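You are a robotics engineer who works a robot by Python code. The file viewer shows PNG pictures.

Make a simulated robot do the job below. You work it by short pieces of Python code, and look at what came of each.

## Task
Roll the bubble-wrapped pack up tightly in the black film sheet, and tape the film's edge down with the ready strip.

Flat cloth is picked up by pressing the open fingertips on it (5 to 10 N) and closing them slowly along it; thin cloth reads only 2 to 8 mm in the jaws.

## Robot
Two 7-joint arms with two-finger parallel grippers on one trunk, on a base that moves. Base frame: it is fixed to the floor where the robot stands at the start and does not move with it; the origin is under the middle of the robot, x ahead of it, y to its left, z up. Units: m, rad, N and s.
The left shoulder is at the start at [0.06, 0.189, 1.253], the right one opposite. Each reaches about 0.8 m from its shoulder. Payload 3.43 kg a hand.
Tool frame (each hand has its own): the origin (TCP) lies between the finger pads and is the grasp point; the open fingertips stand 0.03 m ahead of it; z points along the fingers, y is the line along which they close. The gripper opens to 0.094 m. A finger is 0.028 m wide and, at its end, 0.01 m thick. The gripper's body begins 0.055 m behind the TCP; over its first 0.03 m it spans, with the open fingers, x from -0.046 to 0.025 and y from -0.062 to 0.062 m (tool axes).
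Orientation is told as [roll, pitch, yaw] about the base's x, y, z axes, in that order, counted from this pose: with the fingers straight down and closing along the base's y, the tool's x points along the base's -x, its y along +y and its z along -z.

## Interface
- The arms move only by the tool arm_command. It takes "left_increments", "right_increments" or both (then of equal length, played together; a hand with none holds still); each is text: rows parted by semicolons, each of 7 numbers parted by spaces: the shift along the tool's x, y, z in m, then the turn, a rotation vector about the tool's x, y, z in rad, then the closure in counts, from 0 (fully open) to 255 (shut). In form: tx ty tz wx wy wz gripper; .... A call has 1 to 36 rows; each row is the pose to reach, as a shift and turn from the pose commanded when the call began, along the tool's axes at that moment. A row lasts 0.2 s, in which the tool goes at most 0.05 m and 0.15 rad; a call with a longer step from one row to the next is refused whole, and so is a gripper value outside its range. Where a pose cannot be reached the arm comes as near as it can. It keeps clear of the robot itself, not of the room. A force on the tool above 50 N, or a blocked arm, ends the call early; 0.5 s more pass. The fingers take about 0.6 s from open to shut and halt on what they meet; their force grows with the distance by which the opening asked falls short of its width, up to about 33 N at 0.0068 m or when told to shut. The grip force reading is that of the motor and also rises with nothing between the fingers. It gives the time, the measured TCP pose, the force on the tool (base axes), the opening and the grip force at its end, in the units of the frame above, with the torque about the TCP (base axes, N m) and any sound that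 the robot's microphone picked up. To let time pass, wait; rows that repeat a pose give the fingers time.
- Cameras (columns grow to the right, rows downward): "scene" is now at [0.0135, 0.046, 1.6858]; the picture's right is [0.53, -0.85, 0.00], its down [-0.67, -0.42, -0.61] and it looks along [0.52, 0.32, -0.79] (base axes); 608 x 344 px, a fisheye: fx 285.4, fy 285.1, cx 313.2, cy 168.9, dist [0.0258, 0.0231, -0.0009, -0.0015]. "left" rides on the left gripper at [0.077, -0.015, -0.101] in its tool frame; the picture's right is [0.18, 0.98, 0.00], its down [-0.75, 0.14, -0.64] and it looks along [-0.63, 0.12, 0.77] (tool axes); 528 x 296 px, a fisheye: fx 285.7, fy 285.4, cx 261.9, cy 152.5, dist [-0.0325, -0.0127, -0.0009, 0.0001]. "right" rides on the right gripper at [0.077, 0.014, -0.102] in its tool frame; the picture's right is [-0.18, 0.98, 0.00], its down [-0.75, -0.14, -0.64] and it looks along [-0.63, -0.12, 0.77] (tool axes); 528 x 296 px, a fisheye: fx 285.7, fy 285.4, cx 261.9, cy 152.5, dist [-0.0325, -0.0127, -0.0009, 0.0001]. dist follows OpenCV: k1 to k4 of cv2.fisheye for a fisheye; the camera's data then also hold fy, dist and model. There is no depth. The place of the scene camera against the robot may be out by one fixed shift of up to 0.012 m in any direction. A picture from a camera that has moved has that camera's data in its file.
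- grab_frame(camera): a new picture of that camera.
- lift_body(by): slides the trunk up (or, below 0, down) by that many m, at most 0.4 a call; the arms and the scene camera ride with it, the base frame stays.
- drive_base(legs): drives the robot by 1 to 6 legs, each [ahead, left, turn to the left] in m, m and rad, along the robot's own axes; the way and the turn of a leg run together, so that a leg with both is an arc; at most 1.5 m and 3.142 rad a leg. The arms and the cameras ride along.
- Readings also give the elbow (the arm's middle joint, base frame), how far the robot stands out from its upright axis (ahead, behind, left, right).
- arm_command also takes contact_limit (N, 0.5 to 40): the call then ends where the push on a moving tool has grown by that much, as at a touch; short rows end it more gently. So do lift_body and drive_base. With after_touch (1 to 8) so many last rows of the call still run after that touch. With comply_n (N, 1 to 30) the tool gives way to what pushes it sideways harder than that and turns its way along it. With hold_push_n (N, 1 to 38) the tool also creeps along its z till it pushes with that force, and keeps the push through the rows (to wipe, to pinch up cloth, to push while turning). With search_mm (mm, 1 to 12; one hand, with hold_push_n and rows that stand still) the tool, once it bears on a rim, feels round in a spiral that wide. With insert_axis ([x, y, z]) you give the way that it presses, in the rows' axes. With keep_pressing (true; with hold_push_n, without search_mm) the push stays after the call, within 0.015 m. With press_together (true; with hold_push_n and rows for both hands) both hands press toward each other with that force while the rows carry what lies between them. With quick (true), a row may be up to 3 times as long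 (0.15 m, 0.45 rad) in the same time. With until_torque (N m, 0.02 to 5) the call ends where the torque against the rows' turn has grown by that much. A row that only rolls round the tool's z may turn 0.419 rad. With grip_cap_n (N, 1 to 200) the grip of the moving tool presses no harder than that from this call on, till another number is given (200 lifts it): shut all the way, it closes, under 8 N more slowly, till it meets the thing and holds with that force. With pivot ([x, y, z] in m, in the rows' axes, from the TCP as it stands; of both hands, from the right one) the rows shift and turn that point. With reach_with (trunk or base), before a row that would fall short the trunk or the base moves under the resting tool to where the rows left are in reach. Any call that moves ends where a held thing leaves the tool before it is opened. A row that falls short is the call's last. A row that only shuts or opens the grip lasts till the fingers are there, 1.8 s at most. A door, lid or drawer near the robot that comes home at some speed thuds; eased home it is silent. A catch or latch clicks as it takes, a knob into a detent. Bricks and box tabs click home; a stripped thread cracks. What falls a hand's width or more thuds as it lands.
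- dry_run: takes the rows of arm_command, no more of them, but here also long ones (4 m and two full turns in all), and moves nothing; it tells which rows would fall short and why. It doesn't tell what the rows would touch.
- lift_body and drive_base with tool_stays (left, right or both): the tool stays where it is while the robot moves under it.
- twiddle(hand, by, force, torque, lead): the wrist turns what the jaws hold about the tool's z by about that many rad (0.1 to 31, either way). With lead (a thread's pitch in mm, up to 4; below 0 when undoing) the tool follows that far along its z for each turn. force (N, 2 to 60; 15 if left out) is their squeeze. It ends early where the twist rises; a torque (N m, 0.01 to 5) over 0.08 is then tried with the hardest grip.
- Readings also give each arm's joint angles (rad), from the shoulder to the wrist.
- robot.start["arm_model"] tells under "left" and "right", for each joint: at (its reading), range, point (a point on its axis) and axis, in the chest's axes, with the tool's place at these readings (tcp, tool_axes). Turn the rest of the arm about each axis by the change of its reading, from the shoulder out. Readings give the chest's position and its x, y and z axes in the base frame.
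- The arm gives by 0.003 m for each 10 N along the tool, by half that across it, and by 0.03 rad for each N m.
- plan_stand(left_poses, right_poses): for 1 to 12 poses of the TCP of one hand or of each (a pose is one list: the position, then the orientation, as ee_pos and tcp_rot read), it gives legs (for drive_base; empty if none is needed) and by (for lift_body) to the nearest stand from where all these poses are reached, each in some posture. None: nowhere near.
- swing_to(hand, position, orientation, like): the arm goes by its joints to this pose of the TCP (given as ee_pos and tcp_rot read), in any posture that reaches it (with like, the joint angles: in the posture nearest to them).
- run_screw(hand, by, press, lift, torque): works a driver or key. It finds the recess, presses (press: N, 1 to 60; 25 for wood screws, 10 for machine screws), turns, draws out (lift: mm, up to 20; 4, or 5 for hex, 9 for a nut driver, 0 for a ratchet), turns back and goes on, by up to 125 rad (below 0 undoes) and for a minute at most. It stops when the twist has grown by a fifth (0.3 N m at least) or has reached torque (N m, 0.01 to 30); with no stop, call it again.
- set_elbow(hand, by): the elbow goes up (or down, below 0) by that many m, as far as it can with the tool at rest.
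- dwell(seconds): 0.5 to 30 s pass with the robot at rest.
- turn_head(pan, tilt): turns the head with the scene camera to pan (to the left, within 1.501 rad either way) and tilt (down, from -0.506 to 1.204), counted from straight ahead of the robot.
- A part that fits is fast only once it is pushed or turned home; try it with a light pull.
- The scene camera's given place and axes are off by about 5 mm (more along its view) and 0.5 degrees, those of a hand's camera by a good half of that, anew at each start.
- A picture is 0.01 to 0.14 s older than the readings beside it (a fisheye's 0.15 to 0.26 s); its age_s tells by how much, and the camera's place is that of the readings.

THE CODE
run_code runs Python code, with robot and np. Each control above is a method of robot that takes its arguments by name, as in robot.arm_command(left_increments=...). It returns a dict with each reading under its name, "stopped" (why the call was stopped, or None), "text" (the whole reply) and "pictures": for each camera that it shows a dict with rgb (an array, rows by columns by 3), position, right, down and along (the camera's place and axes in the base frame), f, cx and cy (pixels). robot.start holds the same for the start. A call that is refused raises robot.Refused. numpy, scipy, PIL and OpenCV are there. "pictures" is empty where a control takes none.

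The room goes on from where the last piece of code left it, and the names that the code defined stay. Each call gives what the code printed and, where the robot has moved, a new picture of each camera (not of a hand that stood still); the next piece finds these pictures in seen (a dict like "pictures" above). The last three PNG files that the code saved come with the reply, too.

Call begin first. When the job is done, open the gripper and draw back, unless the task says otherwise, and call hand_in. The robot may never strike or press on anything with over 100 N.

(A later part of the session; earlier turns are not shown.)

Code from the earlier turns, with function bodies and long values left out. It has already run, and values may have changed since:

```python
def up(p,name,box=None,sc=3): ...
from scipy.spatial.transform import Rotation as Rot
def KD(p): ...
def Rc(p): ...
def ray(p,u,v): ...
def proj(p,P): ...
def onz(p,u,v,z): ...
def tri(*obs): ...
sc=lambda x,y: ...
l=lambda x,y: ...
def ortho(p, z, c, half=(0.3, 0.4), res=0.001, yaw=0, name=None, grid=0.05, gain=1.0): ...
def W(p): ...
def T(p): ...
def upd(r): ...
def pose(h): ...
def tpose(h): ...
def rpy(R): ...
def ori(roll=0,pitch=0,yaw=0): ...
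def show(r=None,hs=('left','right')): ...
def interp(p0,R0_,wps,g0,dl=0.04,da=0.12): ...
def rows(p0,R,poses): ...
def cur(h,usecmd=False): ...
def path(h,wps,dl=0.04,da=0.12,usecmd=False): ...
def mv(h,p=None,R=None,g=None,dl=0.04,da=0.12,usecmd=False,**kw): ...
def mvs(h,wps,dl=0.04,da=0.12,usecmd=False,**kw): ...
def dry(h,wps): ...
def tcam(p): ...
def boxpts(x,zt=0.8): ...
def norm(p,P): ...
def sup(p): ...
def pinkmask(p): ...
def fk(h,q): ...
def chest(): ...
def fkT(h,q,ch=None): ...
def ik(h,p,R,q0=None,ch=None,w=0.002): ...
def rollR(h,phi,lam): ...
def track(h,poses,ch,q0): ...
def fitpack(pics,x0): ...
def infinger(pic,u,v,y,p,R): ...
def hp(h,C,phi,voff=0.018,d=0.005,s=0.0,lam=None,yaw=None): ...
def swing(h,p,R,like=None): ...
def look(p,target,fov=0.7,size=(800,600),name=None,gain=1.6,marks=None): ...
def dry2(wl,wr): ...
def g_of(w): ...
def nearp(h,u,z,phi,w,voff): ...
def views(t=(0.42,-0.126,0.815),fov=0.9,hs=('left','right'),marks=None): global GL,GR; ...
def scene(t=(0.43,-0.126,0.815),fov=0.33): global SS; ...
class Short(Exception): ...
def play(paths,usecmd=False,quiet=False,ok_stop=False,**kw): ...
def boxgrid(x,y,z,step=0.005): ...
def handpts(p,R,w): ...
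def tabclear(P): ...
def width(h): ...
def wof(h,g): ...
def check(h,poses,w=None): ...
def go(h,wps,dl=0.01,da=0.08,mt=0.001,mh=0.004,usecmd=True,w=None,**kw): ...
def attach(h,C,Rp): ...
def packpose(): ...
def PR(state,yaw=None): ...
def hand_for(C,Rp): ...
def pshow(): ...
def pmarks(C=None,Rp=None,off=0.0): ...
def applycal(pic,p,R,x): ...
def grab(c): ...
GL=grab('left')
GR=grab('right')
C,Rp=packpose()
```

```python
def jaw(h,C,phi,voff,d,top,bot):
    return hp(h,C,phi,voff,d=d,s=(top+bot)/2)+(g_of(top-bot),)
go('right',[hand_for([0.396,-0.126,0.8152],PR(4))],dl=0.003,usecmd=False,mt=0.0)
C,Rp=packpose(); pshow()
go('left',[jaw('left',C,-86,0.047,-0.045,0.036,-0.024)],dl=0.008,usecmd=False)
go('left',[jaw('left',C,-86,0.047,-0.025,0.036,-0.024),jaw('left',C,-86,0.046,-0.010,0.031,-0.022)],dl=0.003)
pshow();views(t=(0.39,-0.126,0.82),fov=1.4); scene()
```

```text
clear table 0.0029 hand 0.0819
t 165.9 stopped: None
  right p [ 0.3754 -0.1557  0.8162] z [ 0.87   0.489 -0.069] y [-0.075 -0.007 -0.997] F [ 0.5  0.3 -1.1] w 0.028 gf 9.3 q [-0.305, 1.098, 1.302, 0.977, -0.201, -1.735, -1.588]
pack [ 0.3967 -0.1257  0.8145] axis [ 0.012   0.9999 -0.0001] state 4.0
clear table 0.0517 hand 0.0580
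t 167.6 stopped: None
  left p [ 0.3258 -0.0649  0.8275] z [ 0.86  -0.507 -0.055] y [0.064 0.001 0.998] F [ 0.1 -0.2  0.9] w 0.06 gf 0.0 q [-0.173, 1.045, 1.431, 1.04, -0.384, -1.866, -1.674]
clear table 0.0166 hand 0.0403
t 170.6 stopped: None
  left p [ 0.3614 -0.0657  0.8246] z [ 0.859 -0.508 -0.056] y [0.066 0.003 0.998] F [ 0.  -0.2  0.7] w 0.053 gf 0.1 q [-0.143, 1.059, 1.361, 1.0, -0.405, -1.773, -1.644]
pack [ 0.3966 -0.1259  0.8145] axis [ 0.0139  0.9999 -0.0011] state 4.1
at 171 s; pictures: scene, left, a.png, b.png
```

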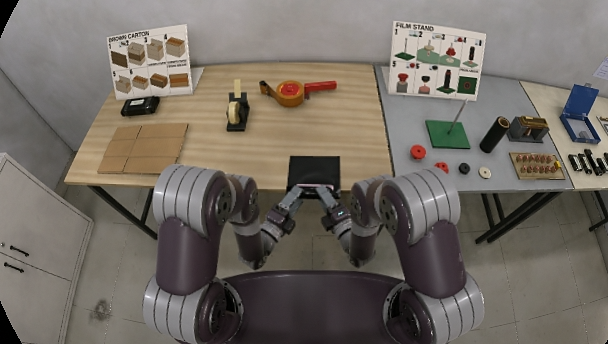

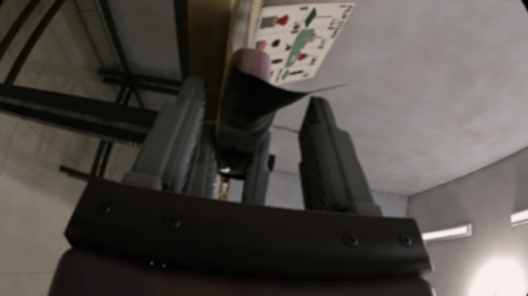

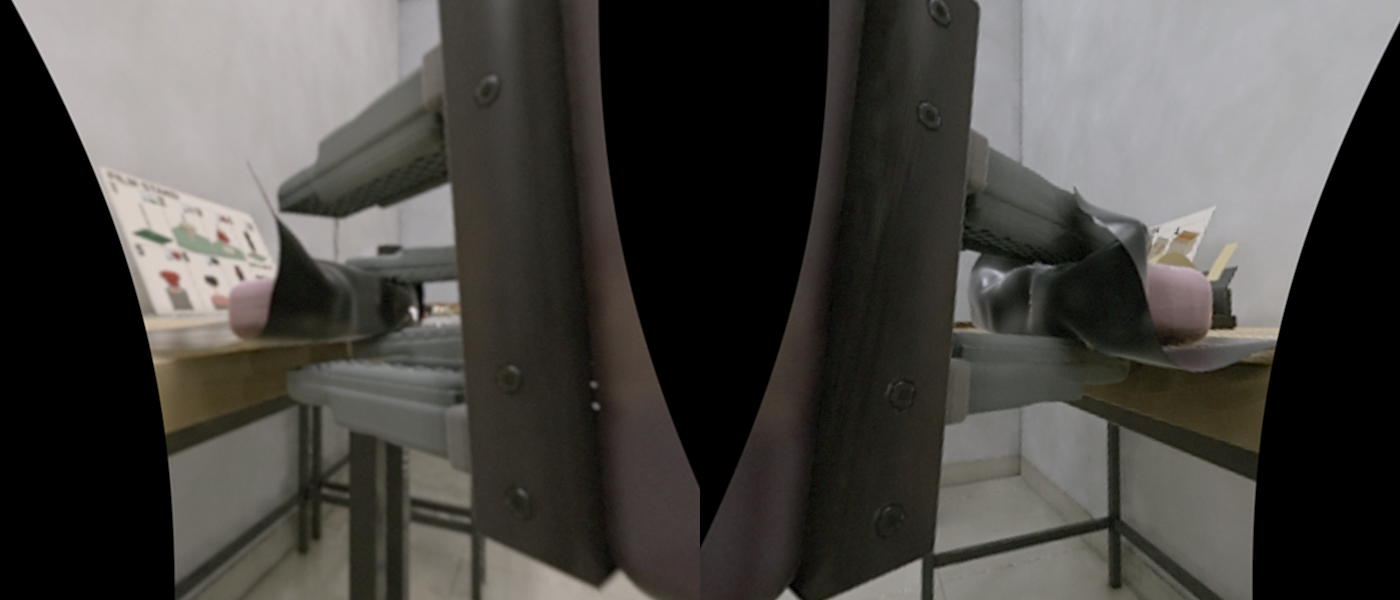

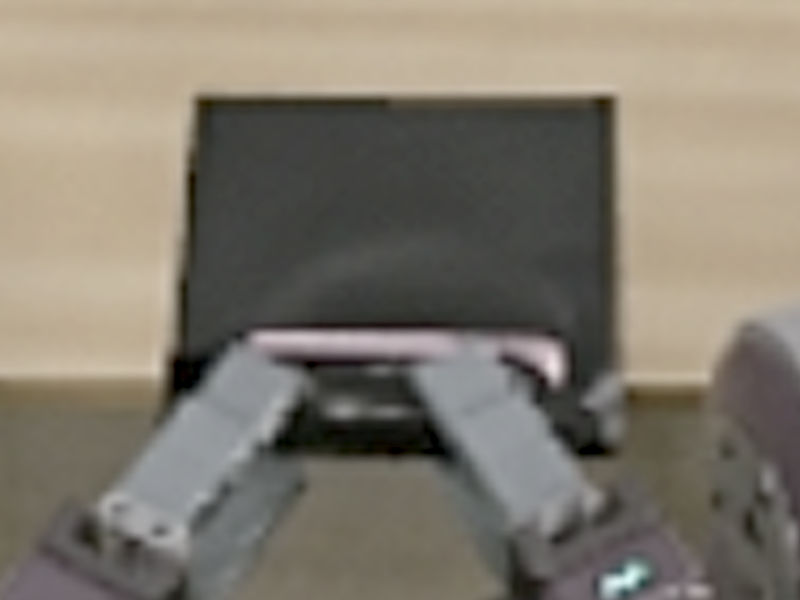

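```python
C,Rp=packpose()
go('left',[jaw('left',C,-86,0.045,-0.001,0.025,-0.021),jaw('left',C,-86,0.044,0.004,0.019,-0.019)],dl=0.002)
mv('left',None,None,g=255,usecmd=True)
show();pshow();views(t=(0.39,-0.126,0.82),fov=1.4); scene()
```

```text
clear table 0.0026 hand 0.0348
t 173.2 stopped: None
  left p [ 0.3738 -0.0668  0.819 ] z [ 0.86  -0.508 -0.059] y [0.07  0.004 0.998] F [ 0.7 -0.2 -0.1] w 0.0376 gf 0.0 q [-0.143, 1.091, 1.325, 0.967, -0.403, -1.735, -1.625]
t 175.0 stopped: None
  left p [ 0.3737 -0.0669  0.8187] z [ 0.859 -0.509 -0.06 ] y [ 0.068 -0.002  0.998] F [-0.2  0.1 -1.2] w 0.0263 gf 9.8 q [-0.143, 1.091, 1.325, 0.965, -0.405, -1.733, -1.632]
  >> left_mean force: [0.1, -0.11, -0.08]
  >> right_mean force: [0.13, 0.32, 0.37]
t 175.0 stopped: None
  left p [ 0.3737 -0.0669  0.8187] z [ 0.859 -0.509 -0.06 ] y [ 0.068 -0.002  0.998] F [-0.2  0.1 -1.2] w 0.0263 gf 9.8 q [-0.143, 1.091, 1.325, 0.965, -0.405, -1.733, -1.632]
  right p [ 0.3752 -0.1565  0.8176] z [ 0.871  0.486 -0.072] y [-0.077 -0.01  -0.997] F [-0.3 -0.4  0.1] w 0.0272 gf 10.2 q [-0.307, 1.091, 1.306, 0.983, -0.199, -1.733, -1.588]
  >> left_mean force: [0.1, -0.11, -0.08]
  >> right_mean force: [0.13, 0.32, 0.37]
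pack [ 0.3965 -0.1266  0.8158] axis [ 0.0149  0.9999 -0.0025] state 4.1
at 175 s; pictures: scene, left, a.png, b.png
```

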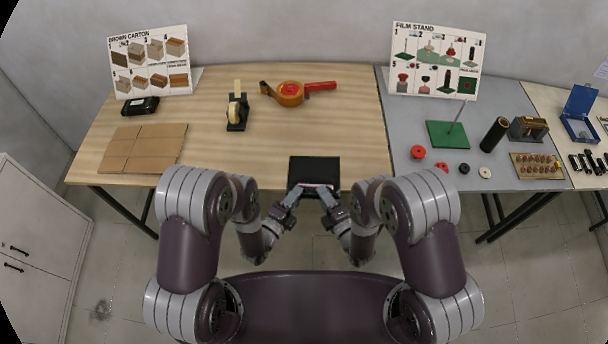

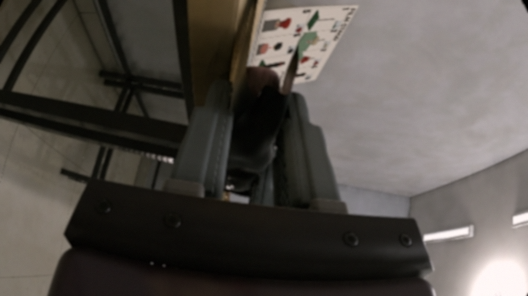

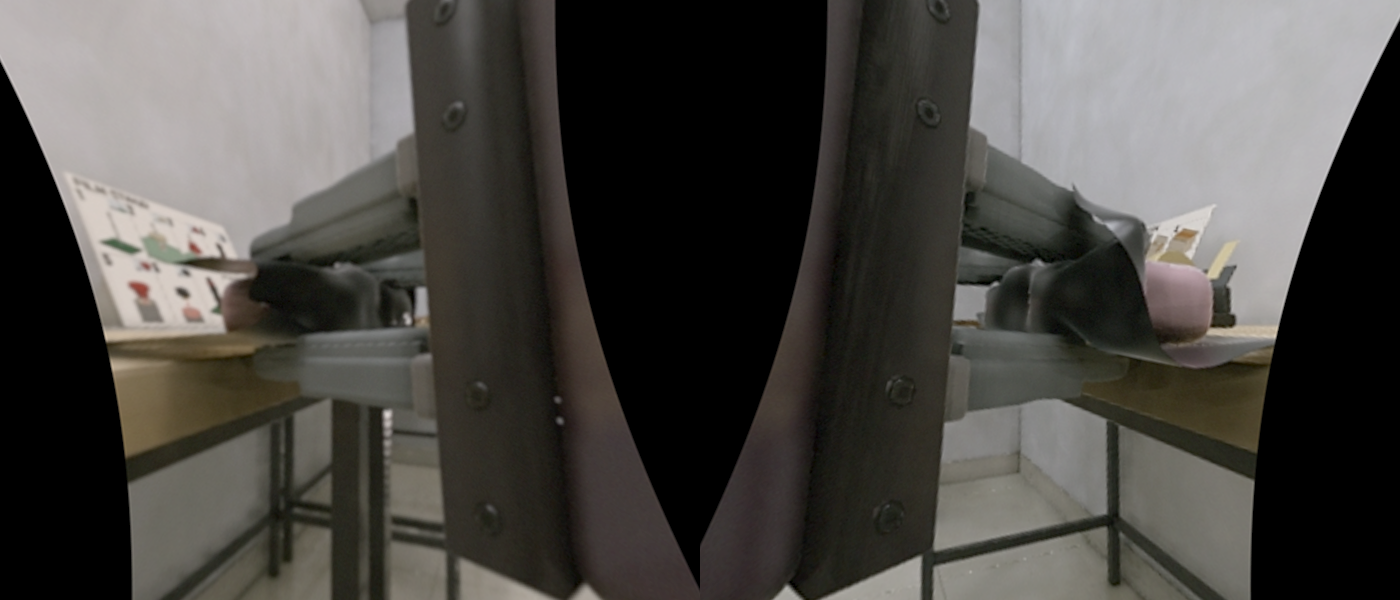

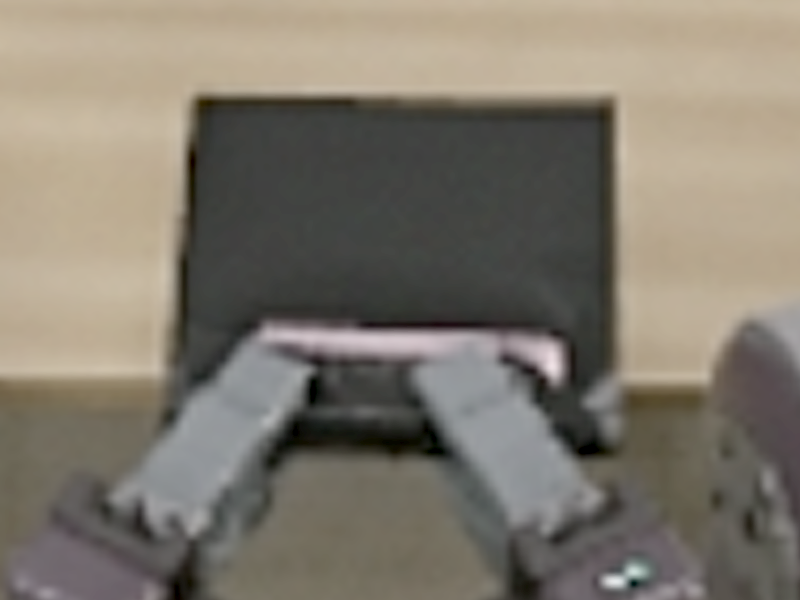

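```python
C,Rp=packpose(); attach('left',C+[0.0005,0,0],PR(4,-0.035))
C,Rp=packpose()
mv('right',None,None,g=g_of(0.044))
go('right',[jaw('right',C,-86,0.016,0.0,0.035,-0.022),jaw('right',C,-86,0.016,-0.02,0.055,-0.022),jaw('right',C,-86,0.047,-0.047,0.055,-0.024)],dl=0.005,usecmd=False)
show();pshow();views(t=(0.39,-0.126,0.82),fov=1.4); scene()
```

```text
t 175.7 stopped: None
  right p [ 0.3763 -0.1564  0.8168] z [ 0.871  0.486 -0.065] y [-0.07  -0.008 -0.998] F [1.1 0.3 0.2] w 0.0433 gf 0.1 q [-0.307, 1.103, 1.302, 0.972, -0.197, -1.74, -1.592]
  >> left_mean force: [-0.19, -0.17, 0.24]
  >> right_mean force: [0.06, 0.13, 0.25]
clear table 0.0048 hand 0.0362
t 179.4 stopped: None
  right p [ 0.3247 -0.1873  0.8363] z [ 0.867  0.495 -0.059] y [-0.073  0.009 -0.997] F [-0.3  0.6 -0.5] w 0.0787 gf 0.2 q [-0.194, 1.0, 1.447, 1.093, -0.333, -1.888, -1.656]
t 179.4 stopped: None
  left p [ 0.3737 -0.067   0.8187] z [ 0.859 -0.508 -0.061] y [ 0.07  -0.002  0.998] F [-0.3 -0.2 -0.8] w 0.0263 gf 9.6 q [-0.143, 1.093, 1.325, 0.965, -0.403, -1.733, -1.63]
  right p [ 0.3247 -0.1873  0.8363] z [ 0.867  0.495 -0.059] y [-0.073  0.009 -0.997] F [-0.3  0.6 -0.5] w 0.0787 gf 0.2 q [-0.194, 1.0, 1.447, 1.093, -0.333, -1.888, -1.656]
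pack [ 0.397  -0.1267  0.8158] axis [ 0.034   0.9994 -0.0004] state 4.1
at 179 s; pictures: scene, right, a.png, b.png
```

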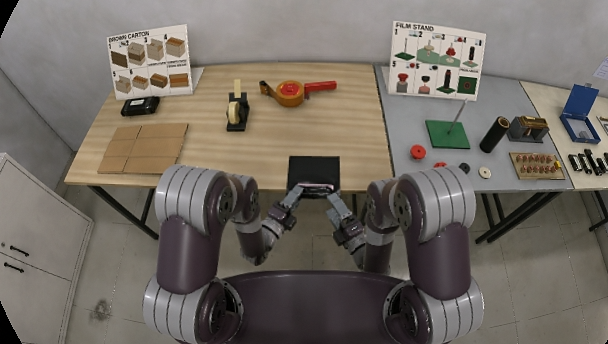

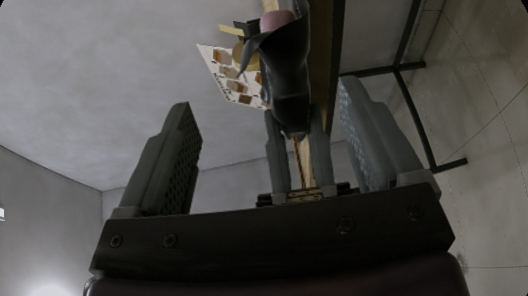

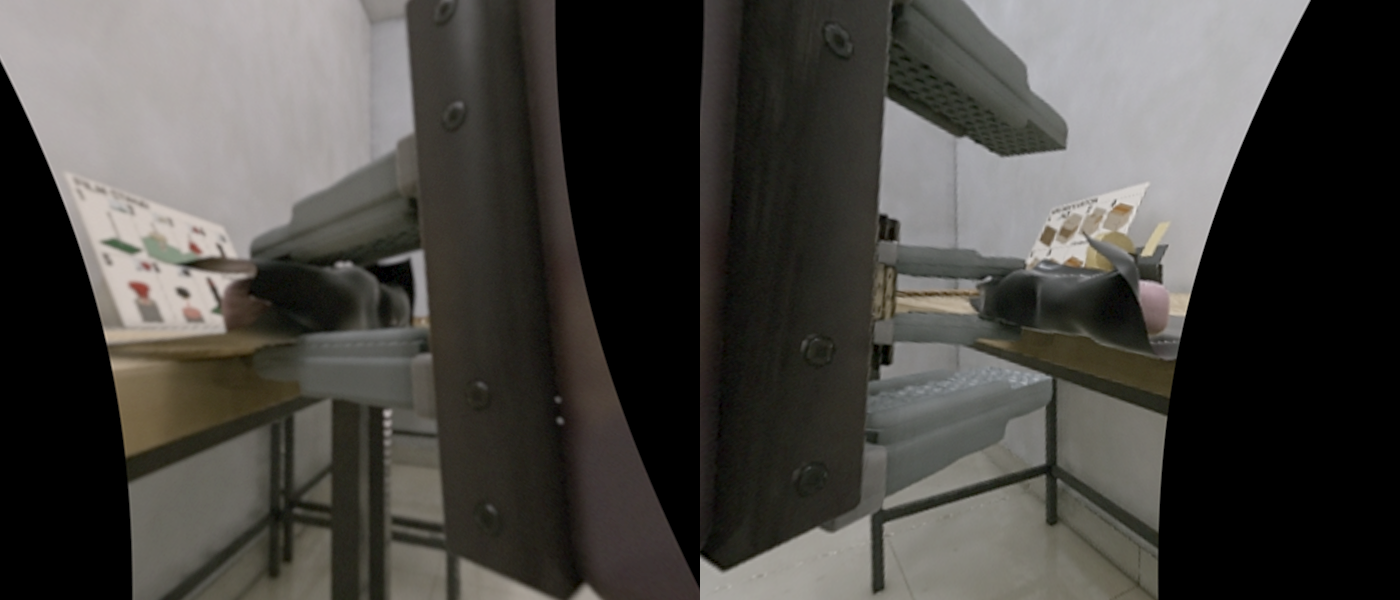

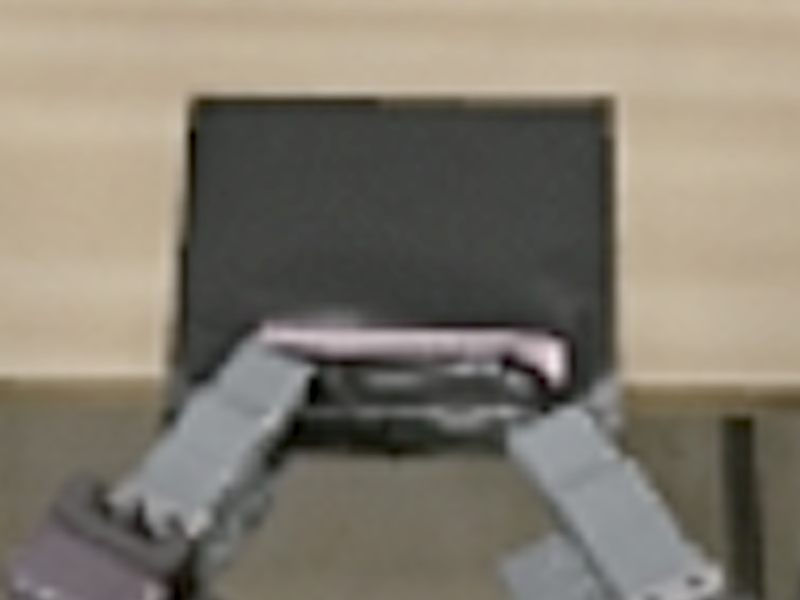

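```python
look(GR,(0.39,-0.16,0.82),0.8,size=(900,700),name='c.png',gain=2.2)
C,Rp=packpose()
go('right',[hp('right',C+[0,0,0.03],-60,0.06,d=-0.05)+(0,),hp('right',C+[0,0,0.0],-20,0.045,d=-0.065,lam=22)+(0,)],dl=0.015)
GR=grab('right'); look(GR,(0.395,-0.15,0.82),1.1,size=(1000,800),name='a.png',gain=2.2);scene()
```

```text
clear table 0.0581 hand 0.0802
t 182.9 stopped: None
  right p [ 0.364  -0.1826  0.9025] z [ 0.317  0.372 -0.873] y [-0.942  0.013 -0.336] F [-1.   0.5  0.2] w 0.0937 gf 0.0 q [-0.19, 0.436, 0.721, 1.874, -0.81, -0.431, -0.599]
at 183 s; pictures: scene, right, c.png, a.png, b.png
```

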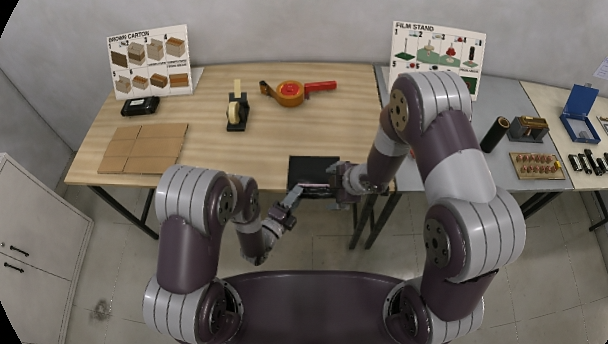

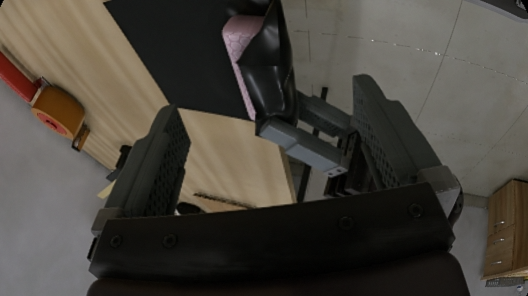

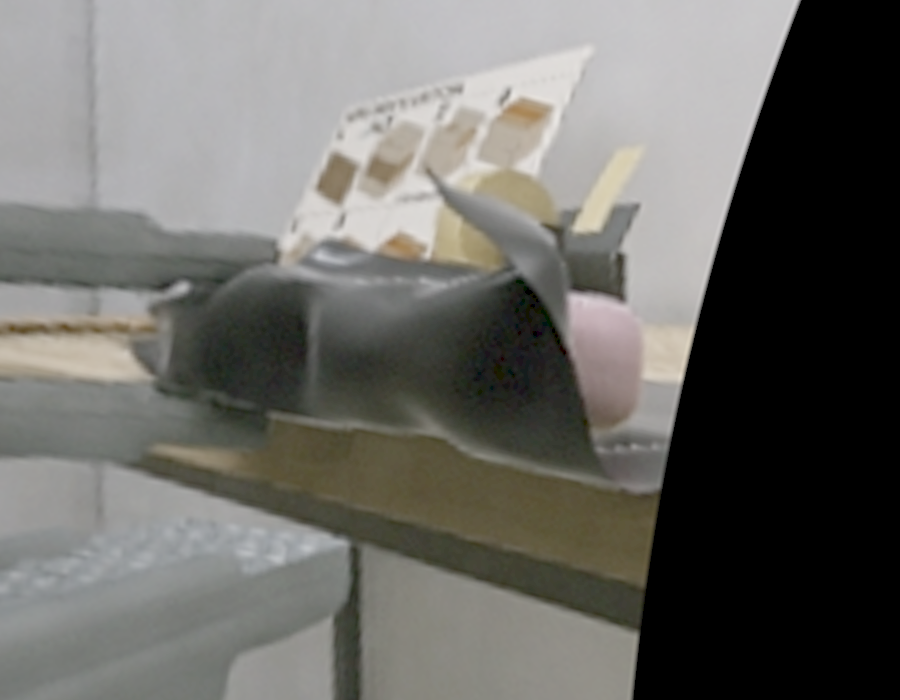

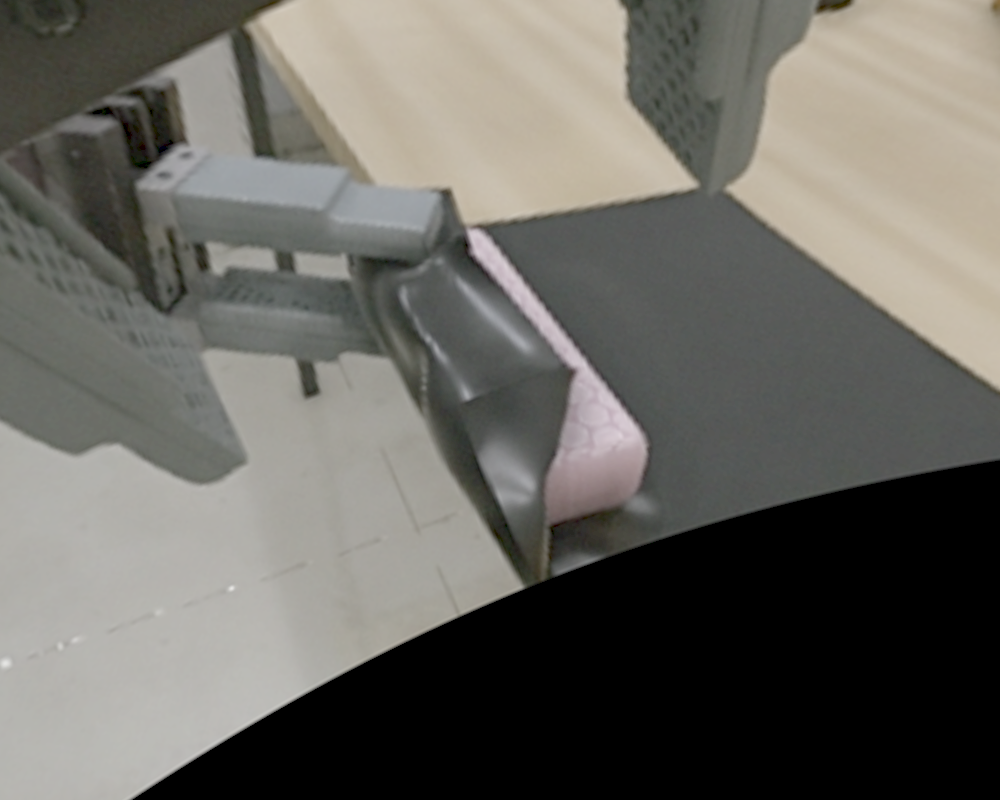

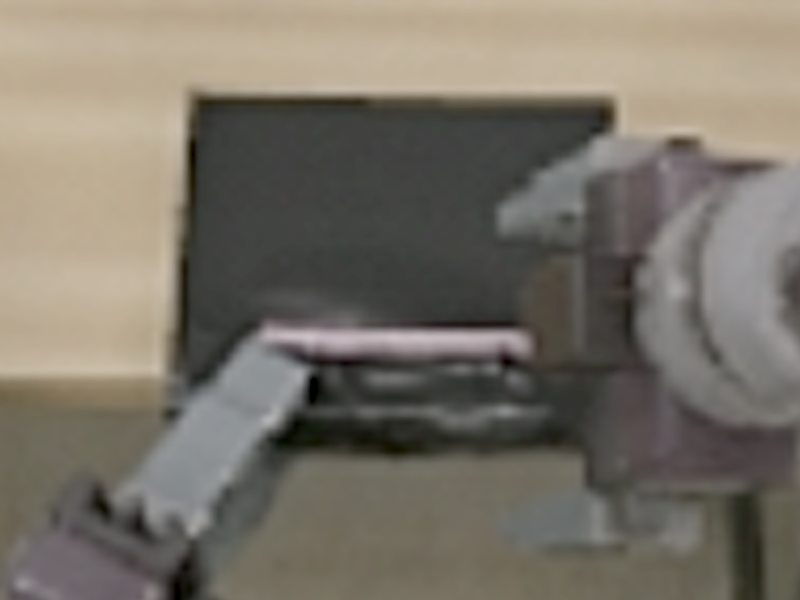

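```python
def lpx(p,target,fov,size,x,y):
    o=np.array(p['position']); z=np.asarray(target,float)-o; z/=np.linalg.norm(z)
    xx=np.cross(z,[0,0,1.]); xx/=np.linalg.norm(xx); yy=np.cross(z,xx); f=size[0]/2/np.tan(fov/2)
    return (p,)+tuple(proj(p,o+z+(x-size[0]/2)/f*xx+(y-size[1]/2)/f*yy))
GA=GR
C,Rp=packpose()
go('right',[hp('right',C+[0,0,0.02],-65,0.075,d=-0.055)+(0,)],dl=0.015)
GB=grab('right'); look(GB,(0.39,-0.17,0.825),1.1,size=(1000,800),name='a.png',gain=2.2)
A=lambda x,y:lpx(GA,(0.395,-0.15,0.82),1.1,(1000,800),x,y)
o,d=ray(*A(465,402)); print([o+d*t for t in(0.08,0.09,0.1,0.11,0.12)])
print('fold start',onz(*A(574,370),0.83),'pack corner',onz(*A(643,440),0.824),onz(*A(480,230),0.826), 'edge',onz(*A(467,245),0.83),onz(*A(520,310),0.83))
```

```text
clear table 0.0782 hand 0.0839
t 185.3 stopped: None
  right p [ 0.3217 -0.2167  0.8716] z [ 0.79   0.494 -0.364] y [-0.423  0.009 -0.906] F [ 0.2 -0.4 -0.3] w 0.0937 gf 0.1 q [0.017, 0.552, 1.426, 1.545, -0.527, -1.525, -1.541]
[array([ 0.351 , -0.2379,  0.9059]), array([ 0.3538, -0.2309,  0.8993]), array([ 0.3565, -0.2239,  0.8927]), array([ 0.3592, -0.2169,  0.8861]), array([ 0.3619, -0.2099,  0.8795])]
fold start [ 0.4118 -0.1577  0.83  ] pack corner [ 0.418  -0.1814  0.824 ] [ 0.4209 -0.0777  0.826 ] edge [ 0.4109 -0.0909  0.83  ] [ 0.4108 -0.1287  0.83  ]
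at 185 s; pictures: scene, right, a.png
```

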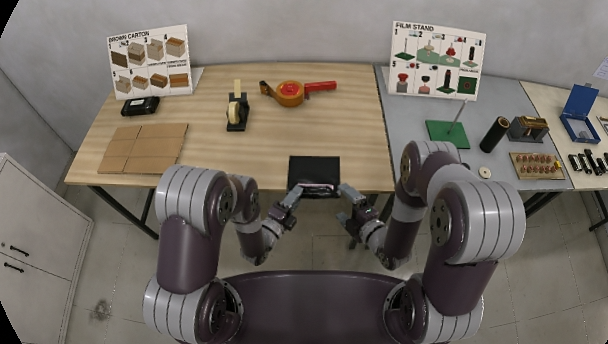

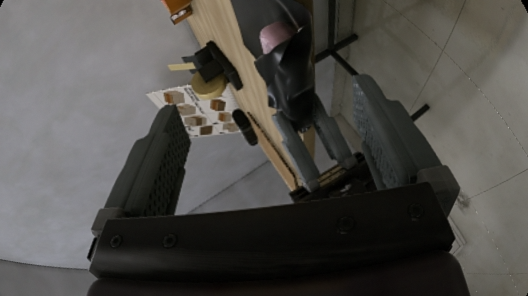

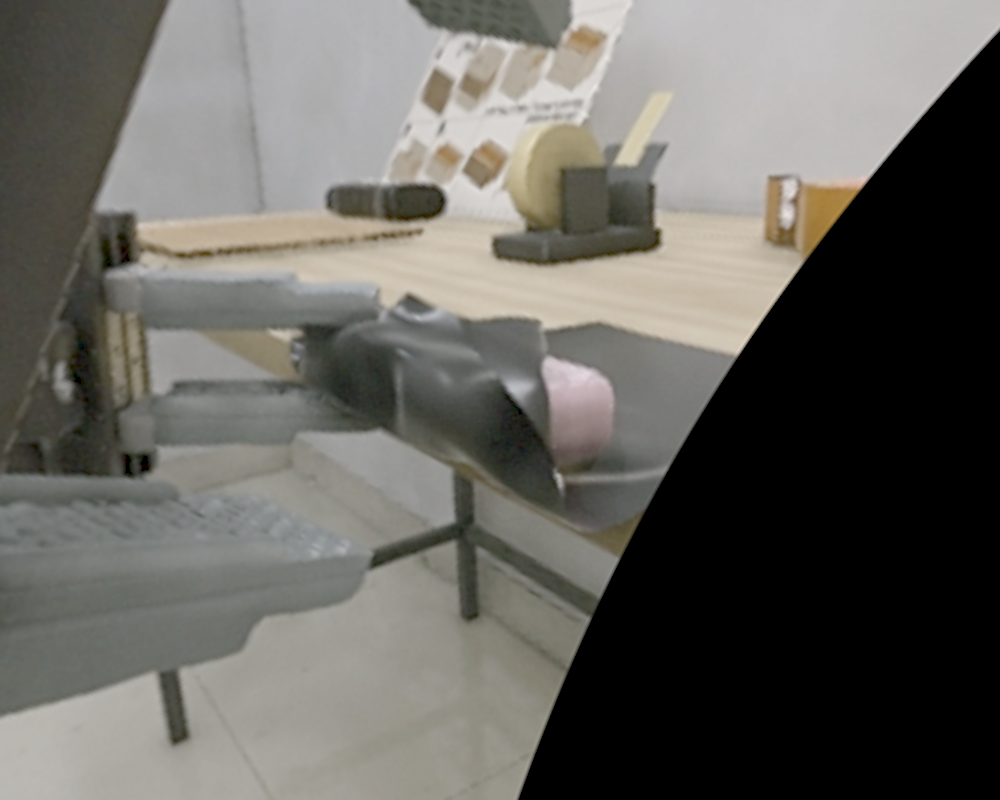

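```python
B=lambda x,y:lpx(GB,(0.39,-0.17,0.825),1.1,(1000,800),x,y)
print('tip',tri(A(465,402),B(463,320)))
print('fold top',tri(A(574,370),B(541,321)))
print('side bottom',tri(A(545,575),B(563,505)))
look(GB,(0.39,-0.17,0.825),0.5,size=(1000,800),name='a.png',gain=2.4)
look(GA,(0.39,-0.17,0.825),0.6,size=(1000,800),name='b.png',gain=2.4);
```

```text
tip (array([ 0.3746, -0.1768,  0.8484]), [0.0002, 0.0002])
fold top (array([ 0.402 , -0.1726,  0.8446]), [0.0007, 0.0007])
side bottom (array([ 0.387 , -0.1965,  0.8061]), [0.002, 0.002])
at 185 s; pictures: a.png, b.png
```

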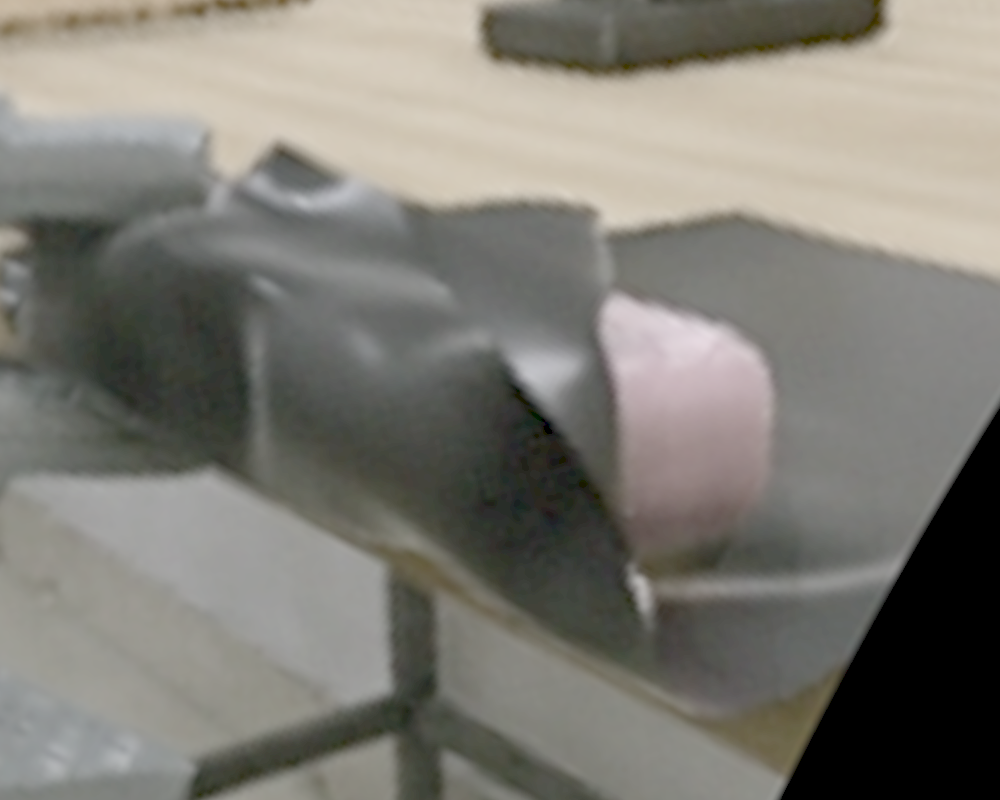

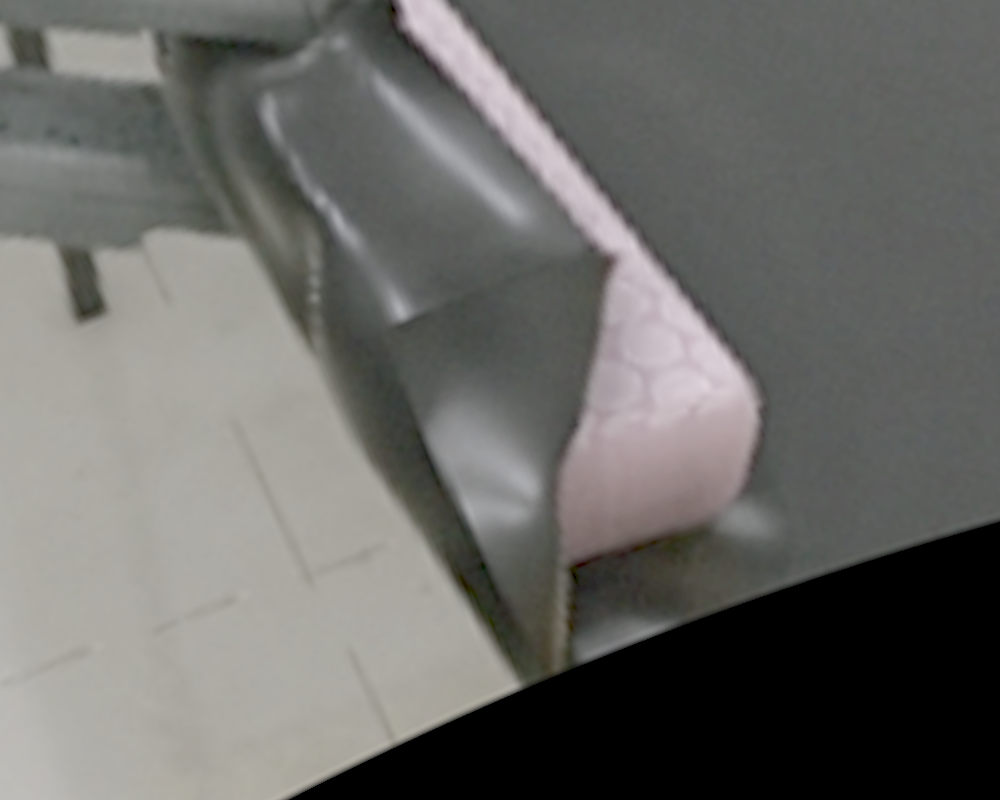

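```python
def farp(h,u,z,phi,w,voff): return hp(h,[u,-0.126,z],phi,voff,d=0,s=-w/2)+(g_of(w),)
go('right',[farp('right',0.35,0.8375,-65,0.085,0.045)],dl=0.01)
go('right',[farp('right',0.375,0.837,-65,0.085,0.047),farp('right',0.395,0.837,-65,0.085,0.058)],dl=0.003)
GB=grab('right'); look(GB,(0.39,-0.17,0.825),1.3,size=(900,700),name='c.png',gain=2.2)
go('right',[farp('right',0.422,0.837,-65,0.085,0.072)],dl=0.003)
GB=grab('right'); look(GB,(0.40,-0.17,0.825),1.3,size=(900,700),name='a.png',gain=2.2);scene()
```

```text
clear table 0.0640 hand 0.0783
t 187.8 stopped: None
  right p [ 0.3073 -0.185   0.81  ] z [ 0.789  0.495 -0.365] y [-0.424  0.008 -0.906] F [-0.5 -0.9 -0.5] w 0.0878 gf 0.1 q [-0.211, 0.838, 1.449, 1.279, -0.318, -1.602, -1.477]
clear table 0.0353 hand 0.0705
t 192.0 stopped: None
  right p [ 0.3519 -0.1989  0.8096] z [ 0.791  0.492 -0.364] y [-0.423  0.01  -0.906] F [0.2 0.  0.6] w 0.0866 gf 0.0 q [-0.084, 0.841, 1.367, 1.239, -0.436, -1.475, -1.473]
clear table 0.0256 hand 0.0782
t 194.5 stopped: None
  right p [ 0.3785 -0.2121  0.8101] z [ 0.79   0.493 -0.365] y [-0.425  0.011 -0.905] F [0.3 0.1 0.5] w 0.0856 gf 0.0 q [-0.002, 0.855, 1.312, 1.206, -0.517, -1.398, -1.457]
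at 195 s; pictures: scene, right, c.png, a.png, b.png
```

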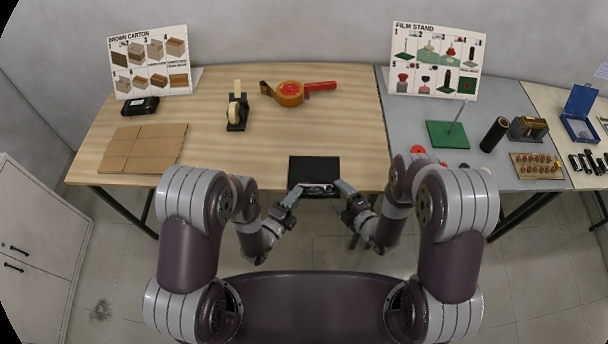

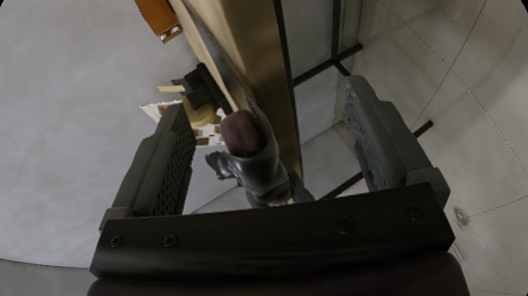

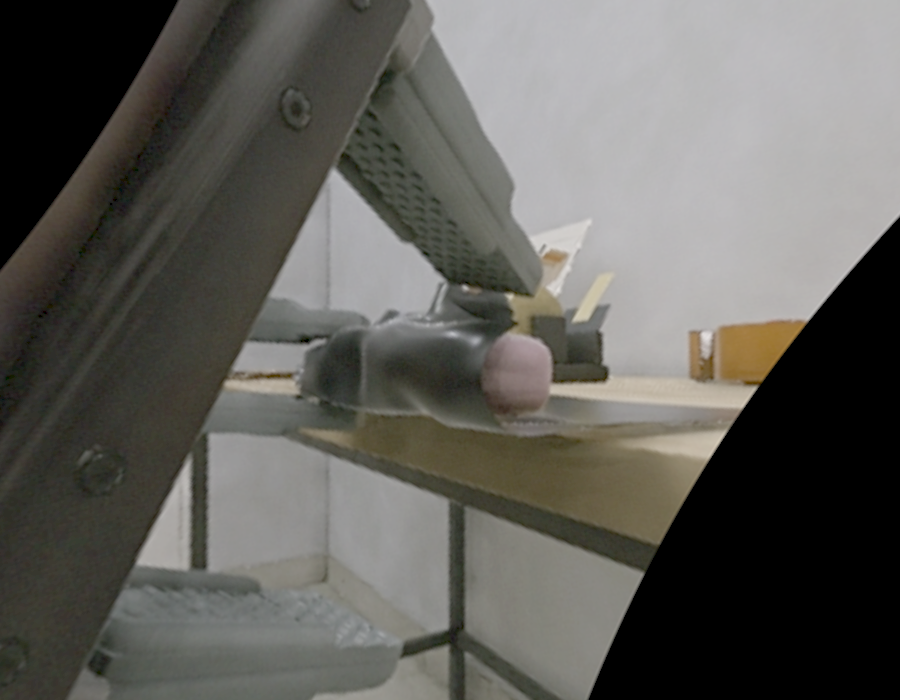

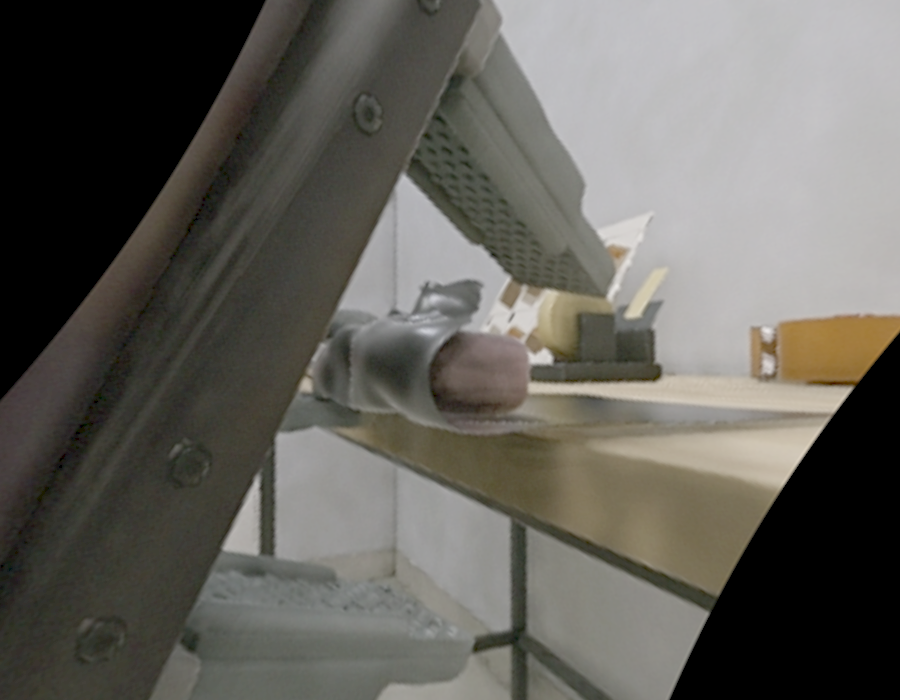

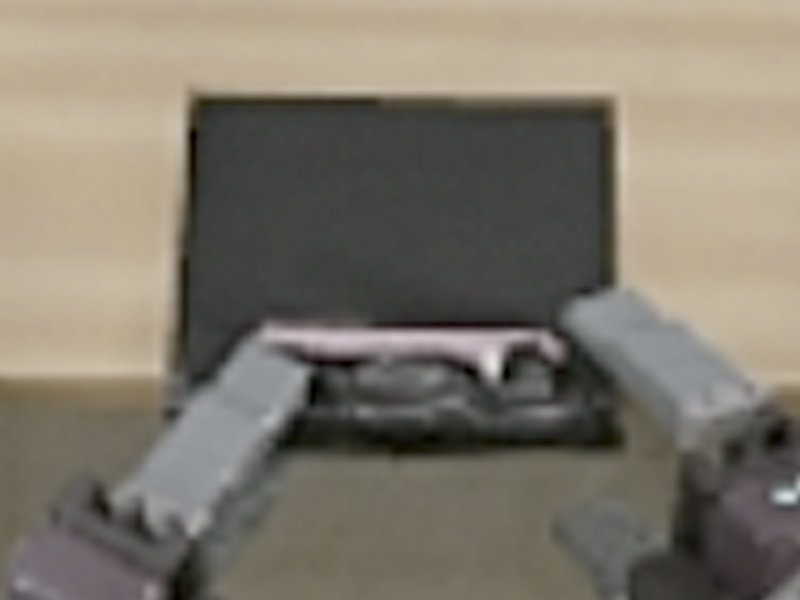

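```python
C,Rp=packpose()
go('right',[farp('right',0.42,0.875,-65,0.094,0.085),hp('right',C,-10,0.06,d=-0.06,lam=20)+(0,)],dl=0.015)
GA=grab('right'); look(GA,(0.395,-0.15,0.82),0.9,size=(1100,900),name='a.png',gain=2.4)
go('right',[hp('right',C,25,0.06,d=-0.065,lam=22)+(0,)],dl=0.015)
GB=grab('right'); look(GB,(0.395,-0.15,0.82),0.9,size=(1100,900),name='b.png',gain=2.4);
```

```text
clear table 0.0227 hand 0.0974
t 198.2 stopped: None
  right p [ 0.3815 -0.197   0.9027] z [ 0.158  0.344 -0.926] y [-0.986  0.006 -0.167] F [ 0.1 -0.5  0.7] w 0.0934 gf 0.1 q [-0.131, 0.689, 0.298, 1.96, -1.499, -0.325, 0.077]
clear table 0.0458 hand 0.0973
t 200.1 stopped: None
  right p [ 0.4373 -0.2004  0.9005] z [-0.394  0.375 -0.839] y [-0.904  0.008  0.428] F [0.2 0.8 0.2] w 0.0934 gf 0.1 q [-0.068, 1.269, -0.188, 1.379, -2.679, -1.134, 1.445]
at 200 s; pictures: scene, right, a.png, b.png
```

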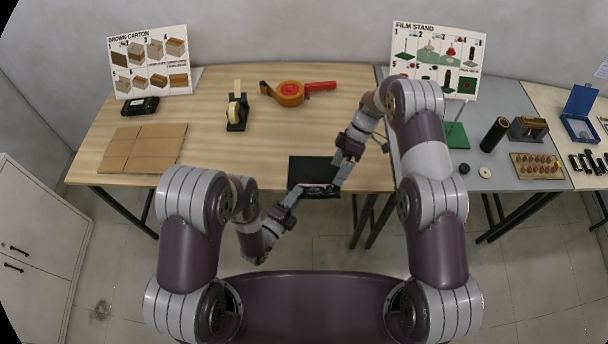

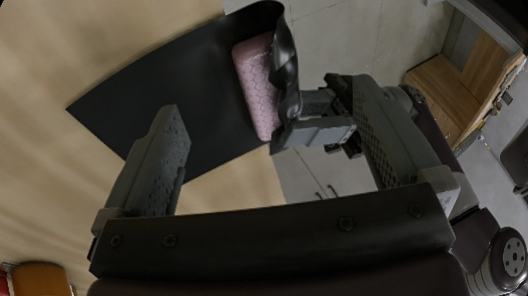

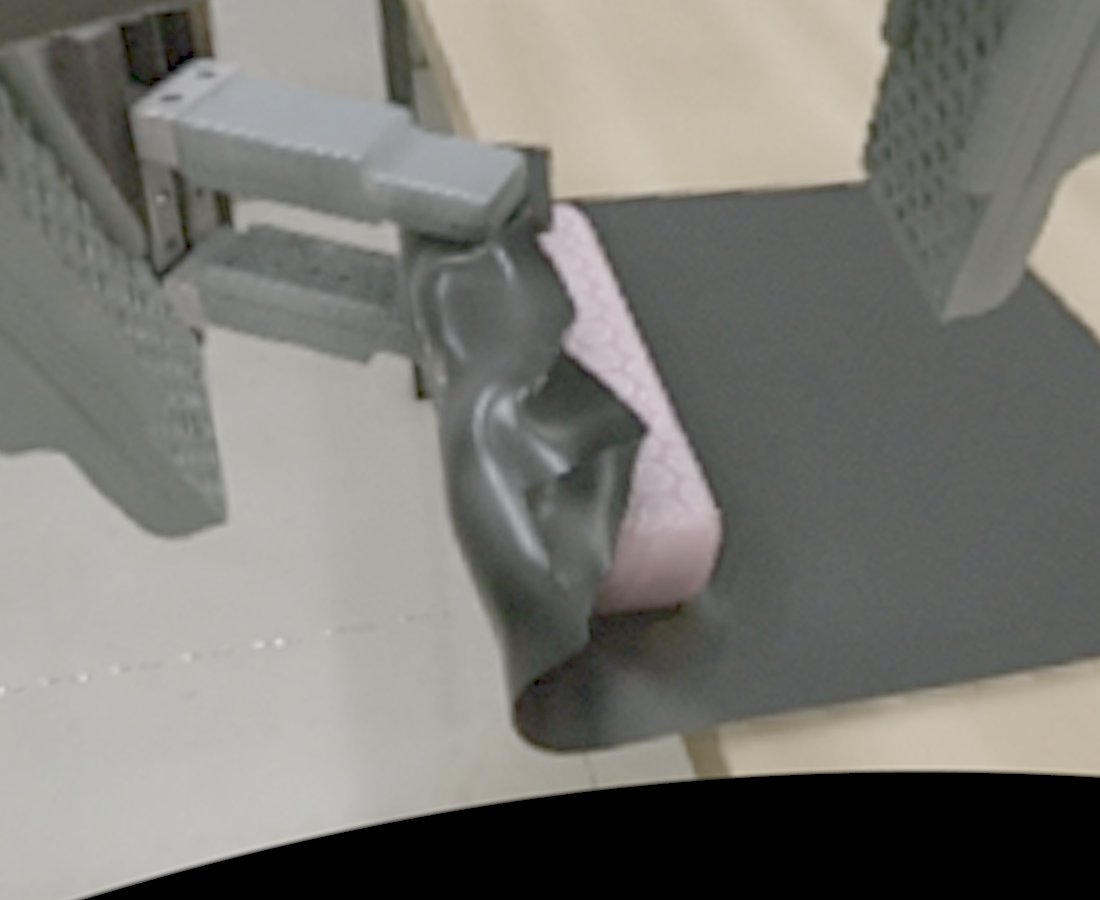

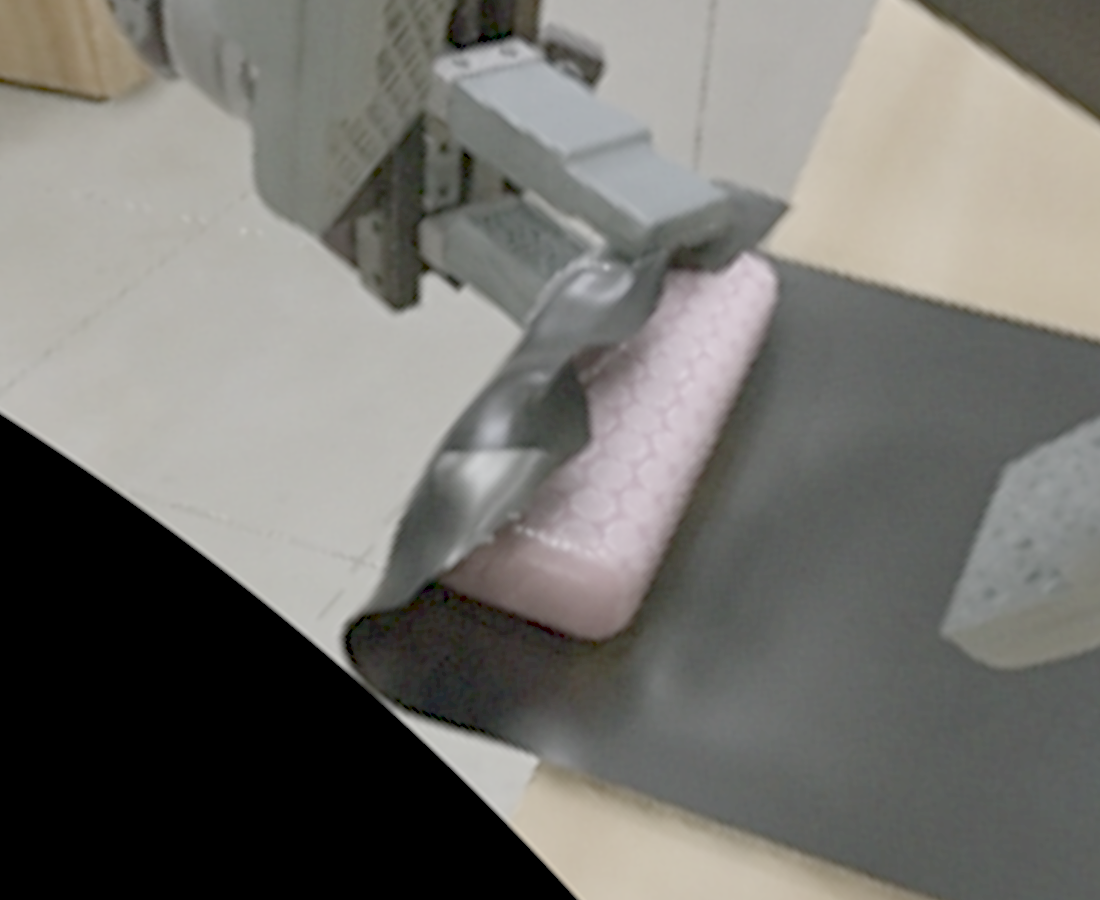

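```python
A=lambda x,y:lpx(GA,(0.395,-0.15,0.82),0.9,(1100,900),x,y); B=lambda x,y:lpx(GB,(0.395,-0.15,0.82),0.9,(1100,900),x,y)
for n,a,b in[('tip',(570,470),(440,450)),('knee',(648,428),(590,440)),('edge',(563,350),(575,362)),('Ubottom',(515,700),(345,637)),('side1',(588,645),(430,582)),('side2',(610,570),(490,540)),('leftcorner',(550,150),(790,207)),('edge2',(575,320),(650,310)),('finger',(490,232),(640,252))]:
    print(n,tri(A(*a),B(*b)))
look(GA,(0.395,-0.18,0.835),0.4,size=(900,900),name='a.png',gain=2.6);look(GB,(0.395,-0.18,0.835),0.4,size=(900,900),name='b.png',gain=2.6);
```

```text
tip (array([ 0.3898, -0.1861,  0.8482]), [0.0009, 0.0009])
knee (array([ 0.4084, -0.1669,  0.8386]), [0.0008, 0.0008])
edge (array([ 0.3985, -0.1458,  0.8399]), [0.0004, 0.0004])
Ubottom (array([ 0.3771, -0.2023,  0.8153]), [0.0009, 0.0009])
side1 (array([ 0.39  , -0.197 ,  0.8241]), [0.0023, 0.0023])
side2 (array([ 0.3967, -0.1858,  0.8269]), [0.0015, 0.0015])
leftcorner (array([ 0.4208, -0.041 ,  0.8235]), [0.0001, 0.0001])
edge2 (array([ 0.406 , -0.1254,  0.836 ]), [0.0037, 0.0037])
finger (array([ 0.3952, -0.0916,  0.8329]), [0.0002, 0.0002])
at 200 s; pictures: a.png, b.png
```

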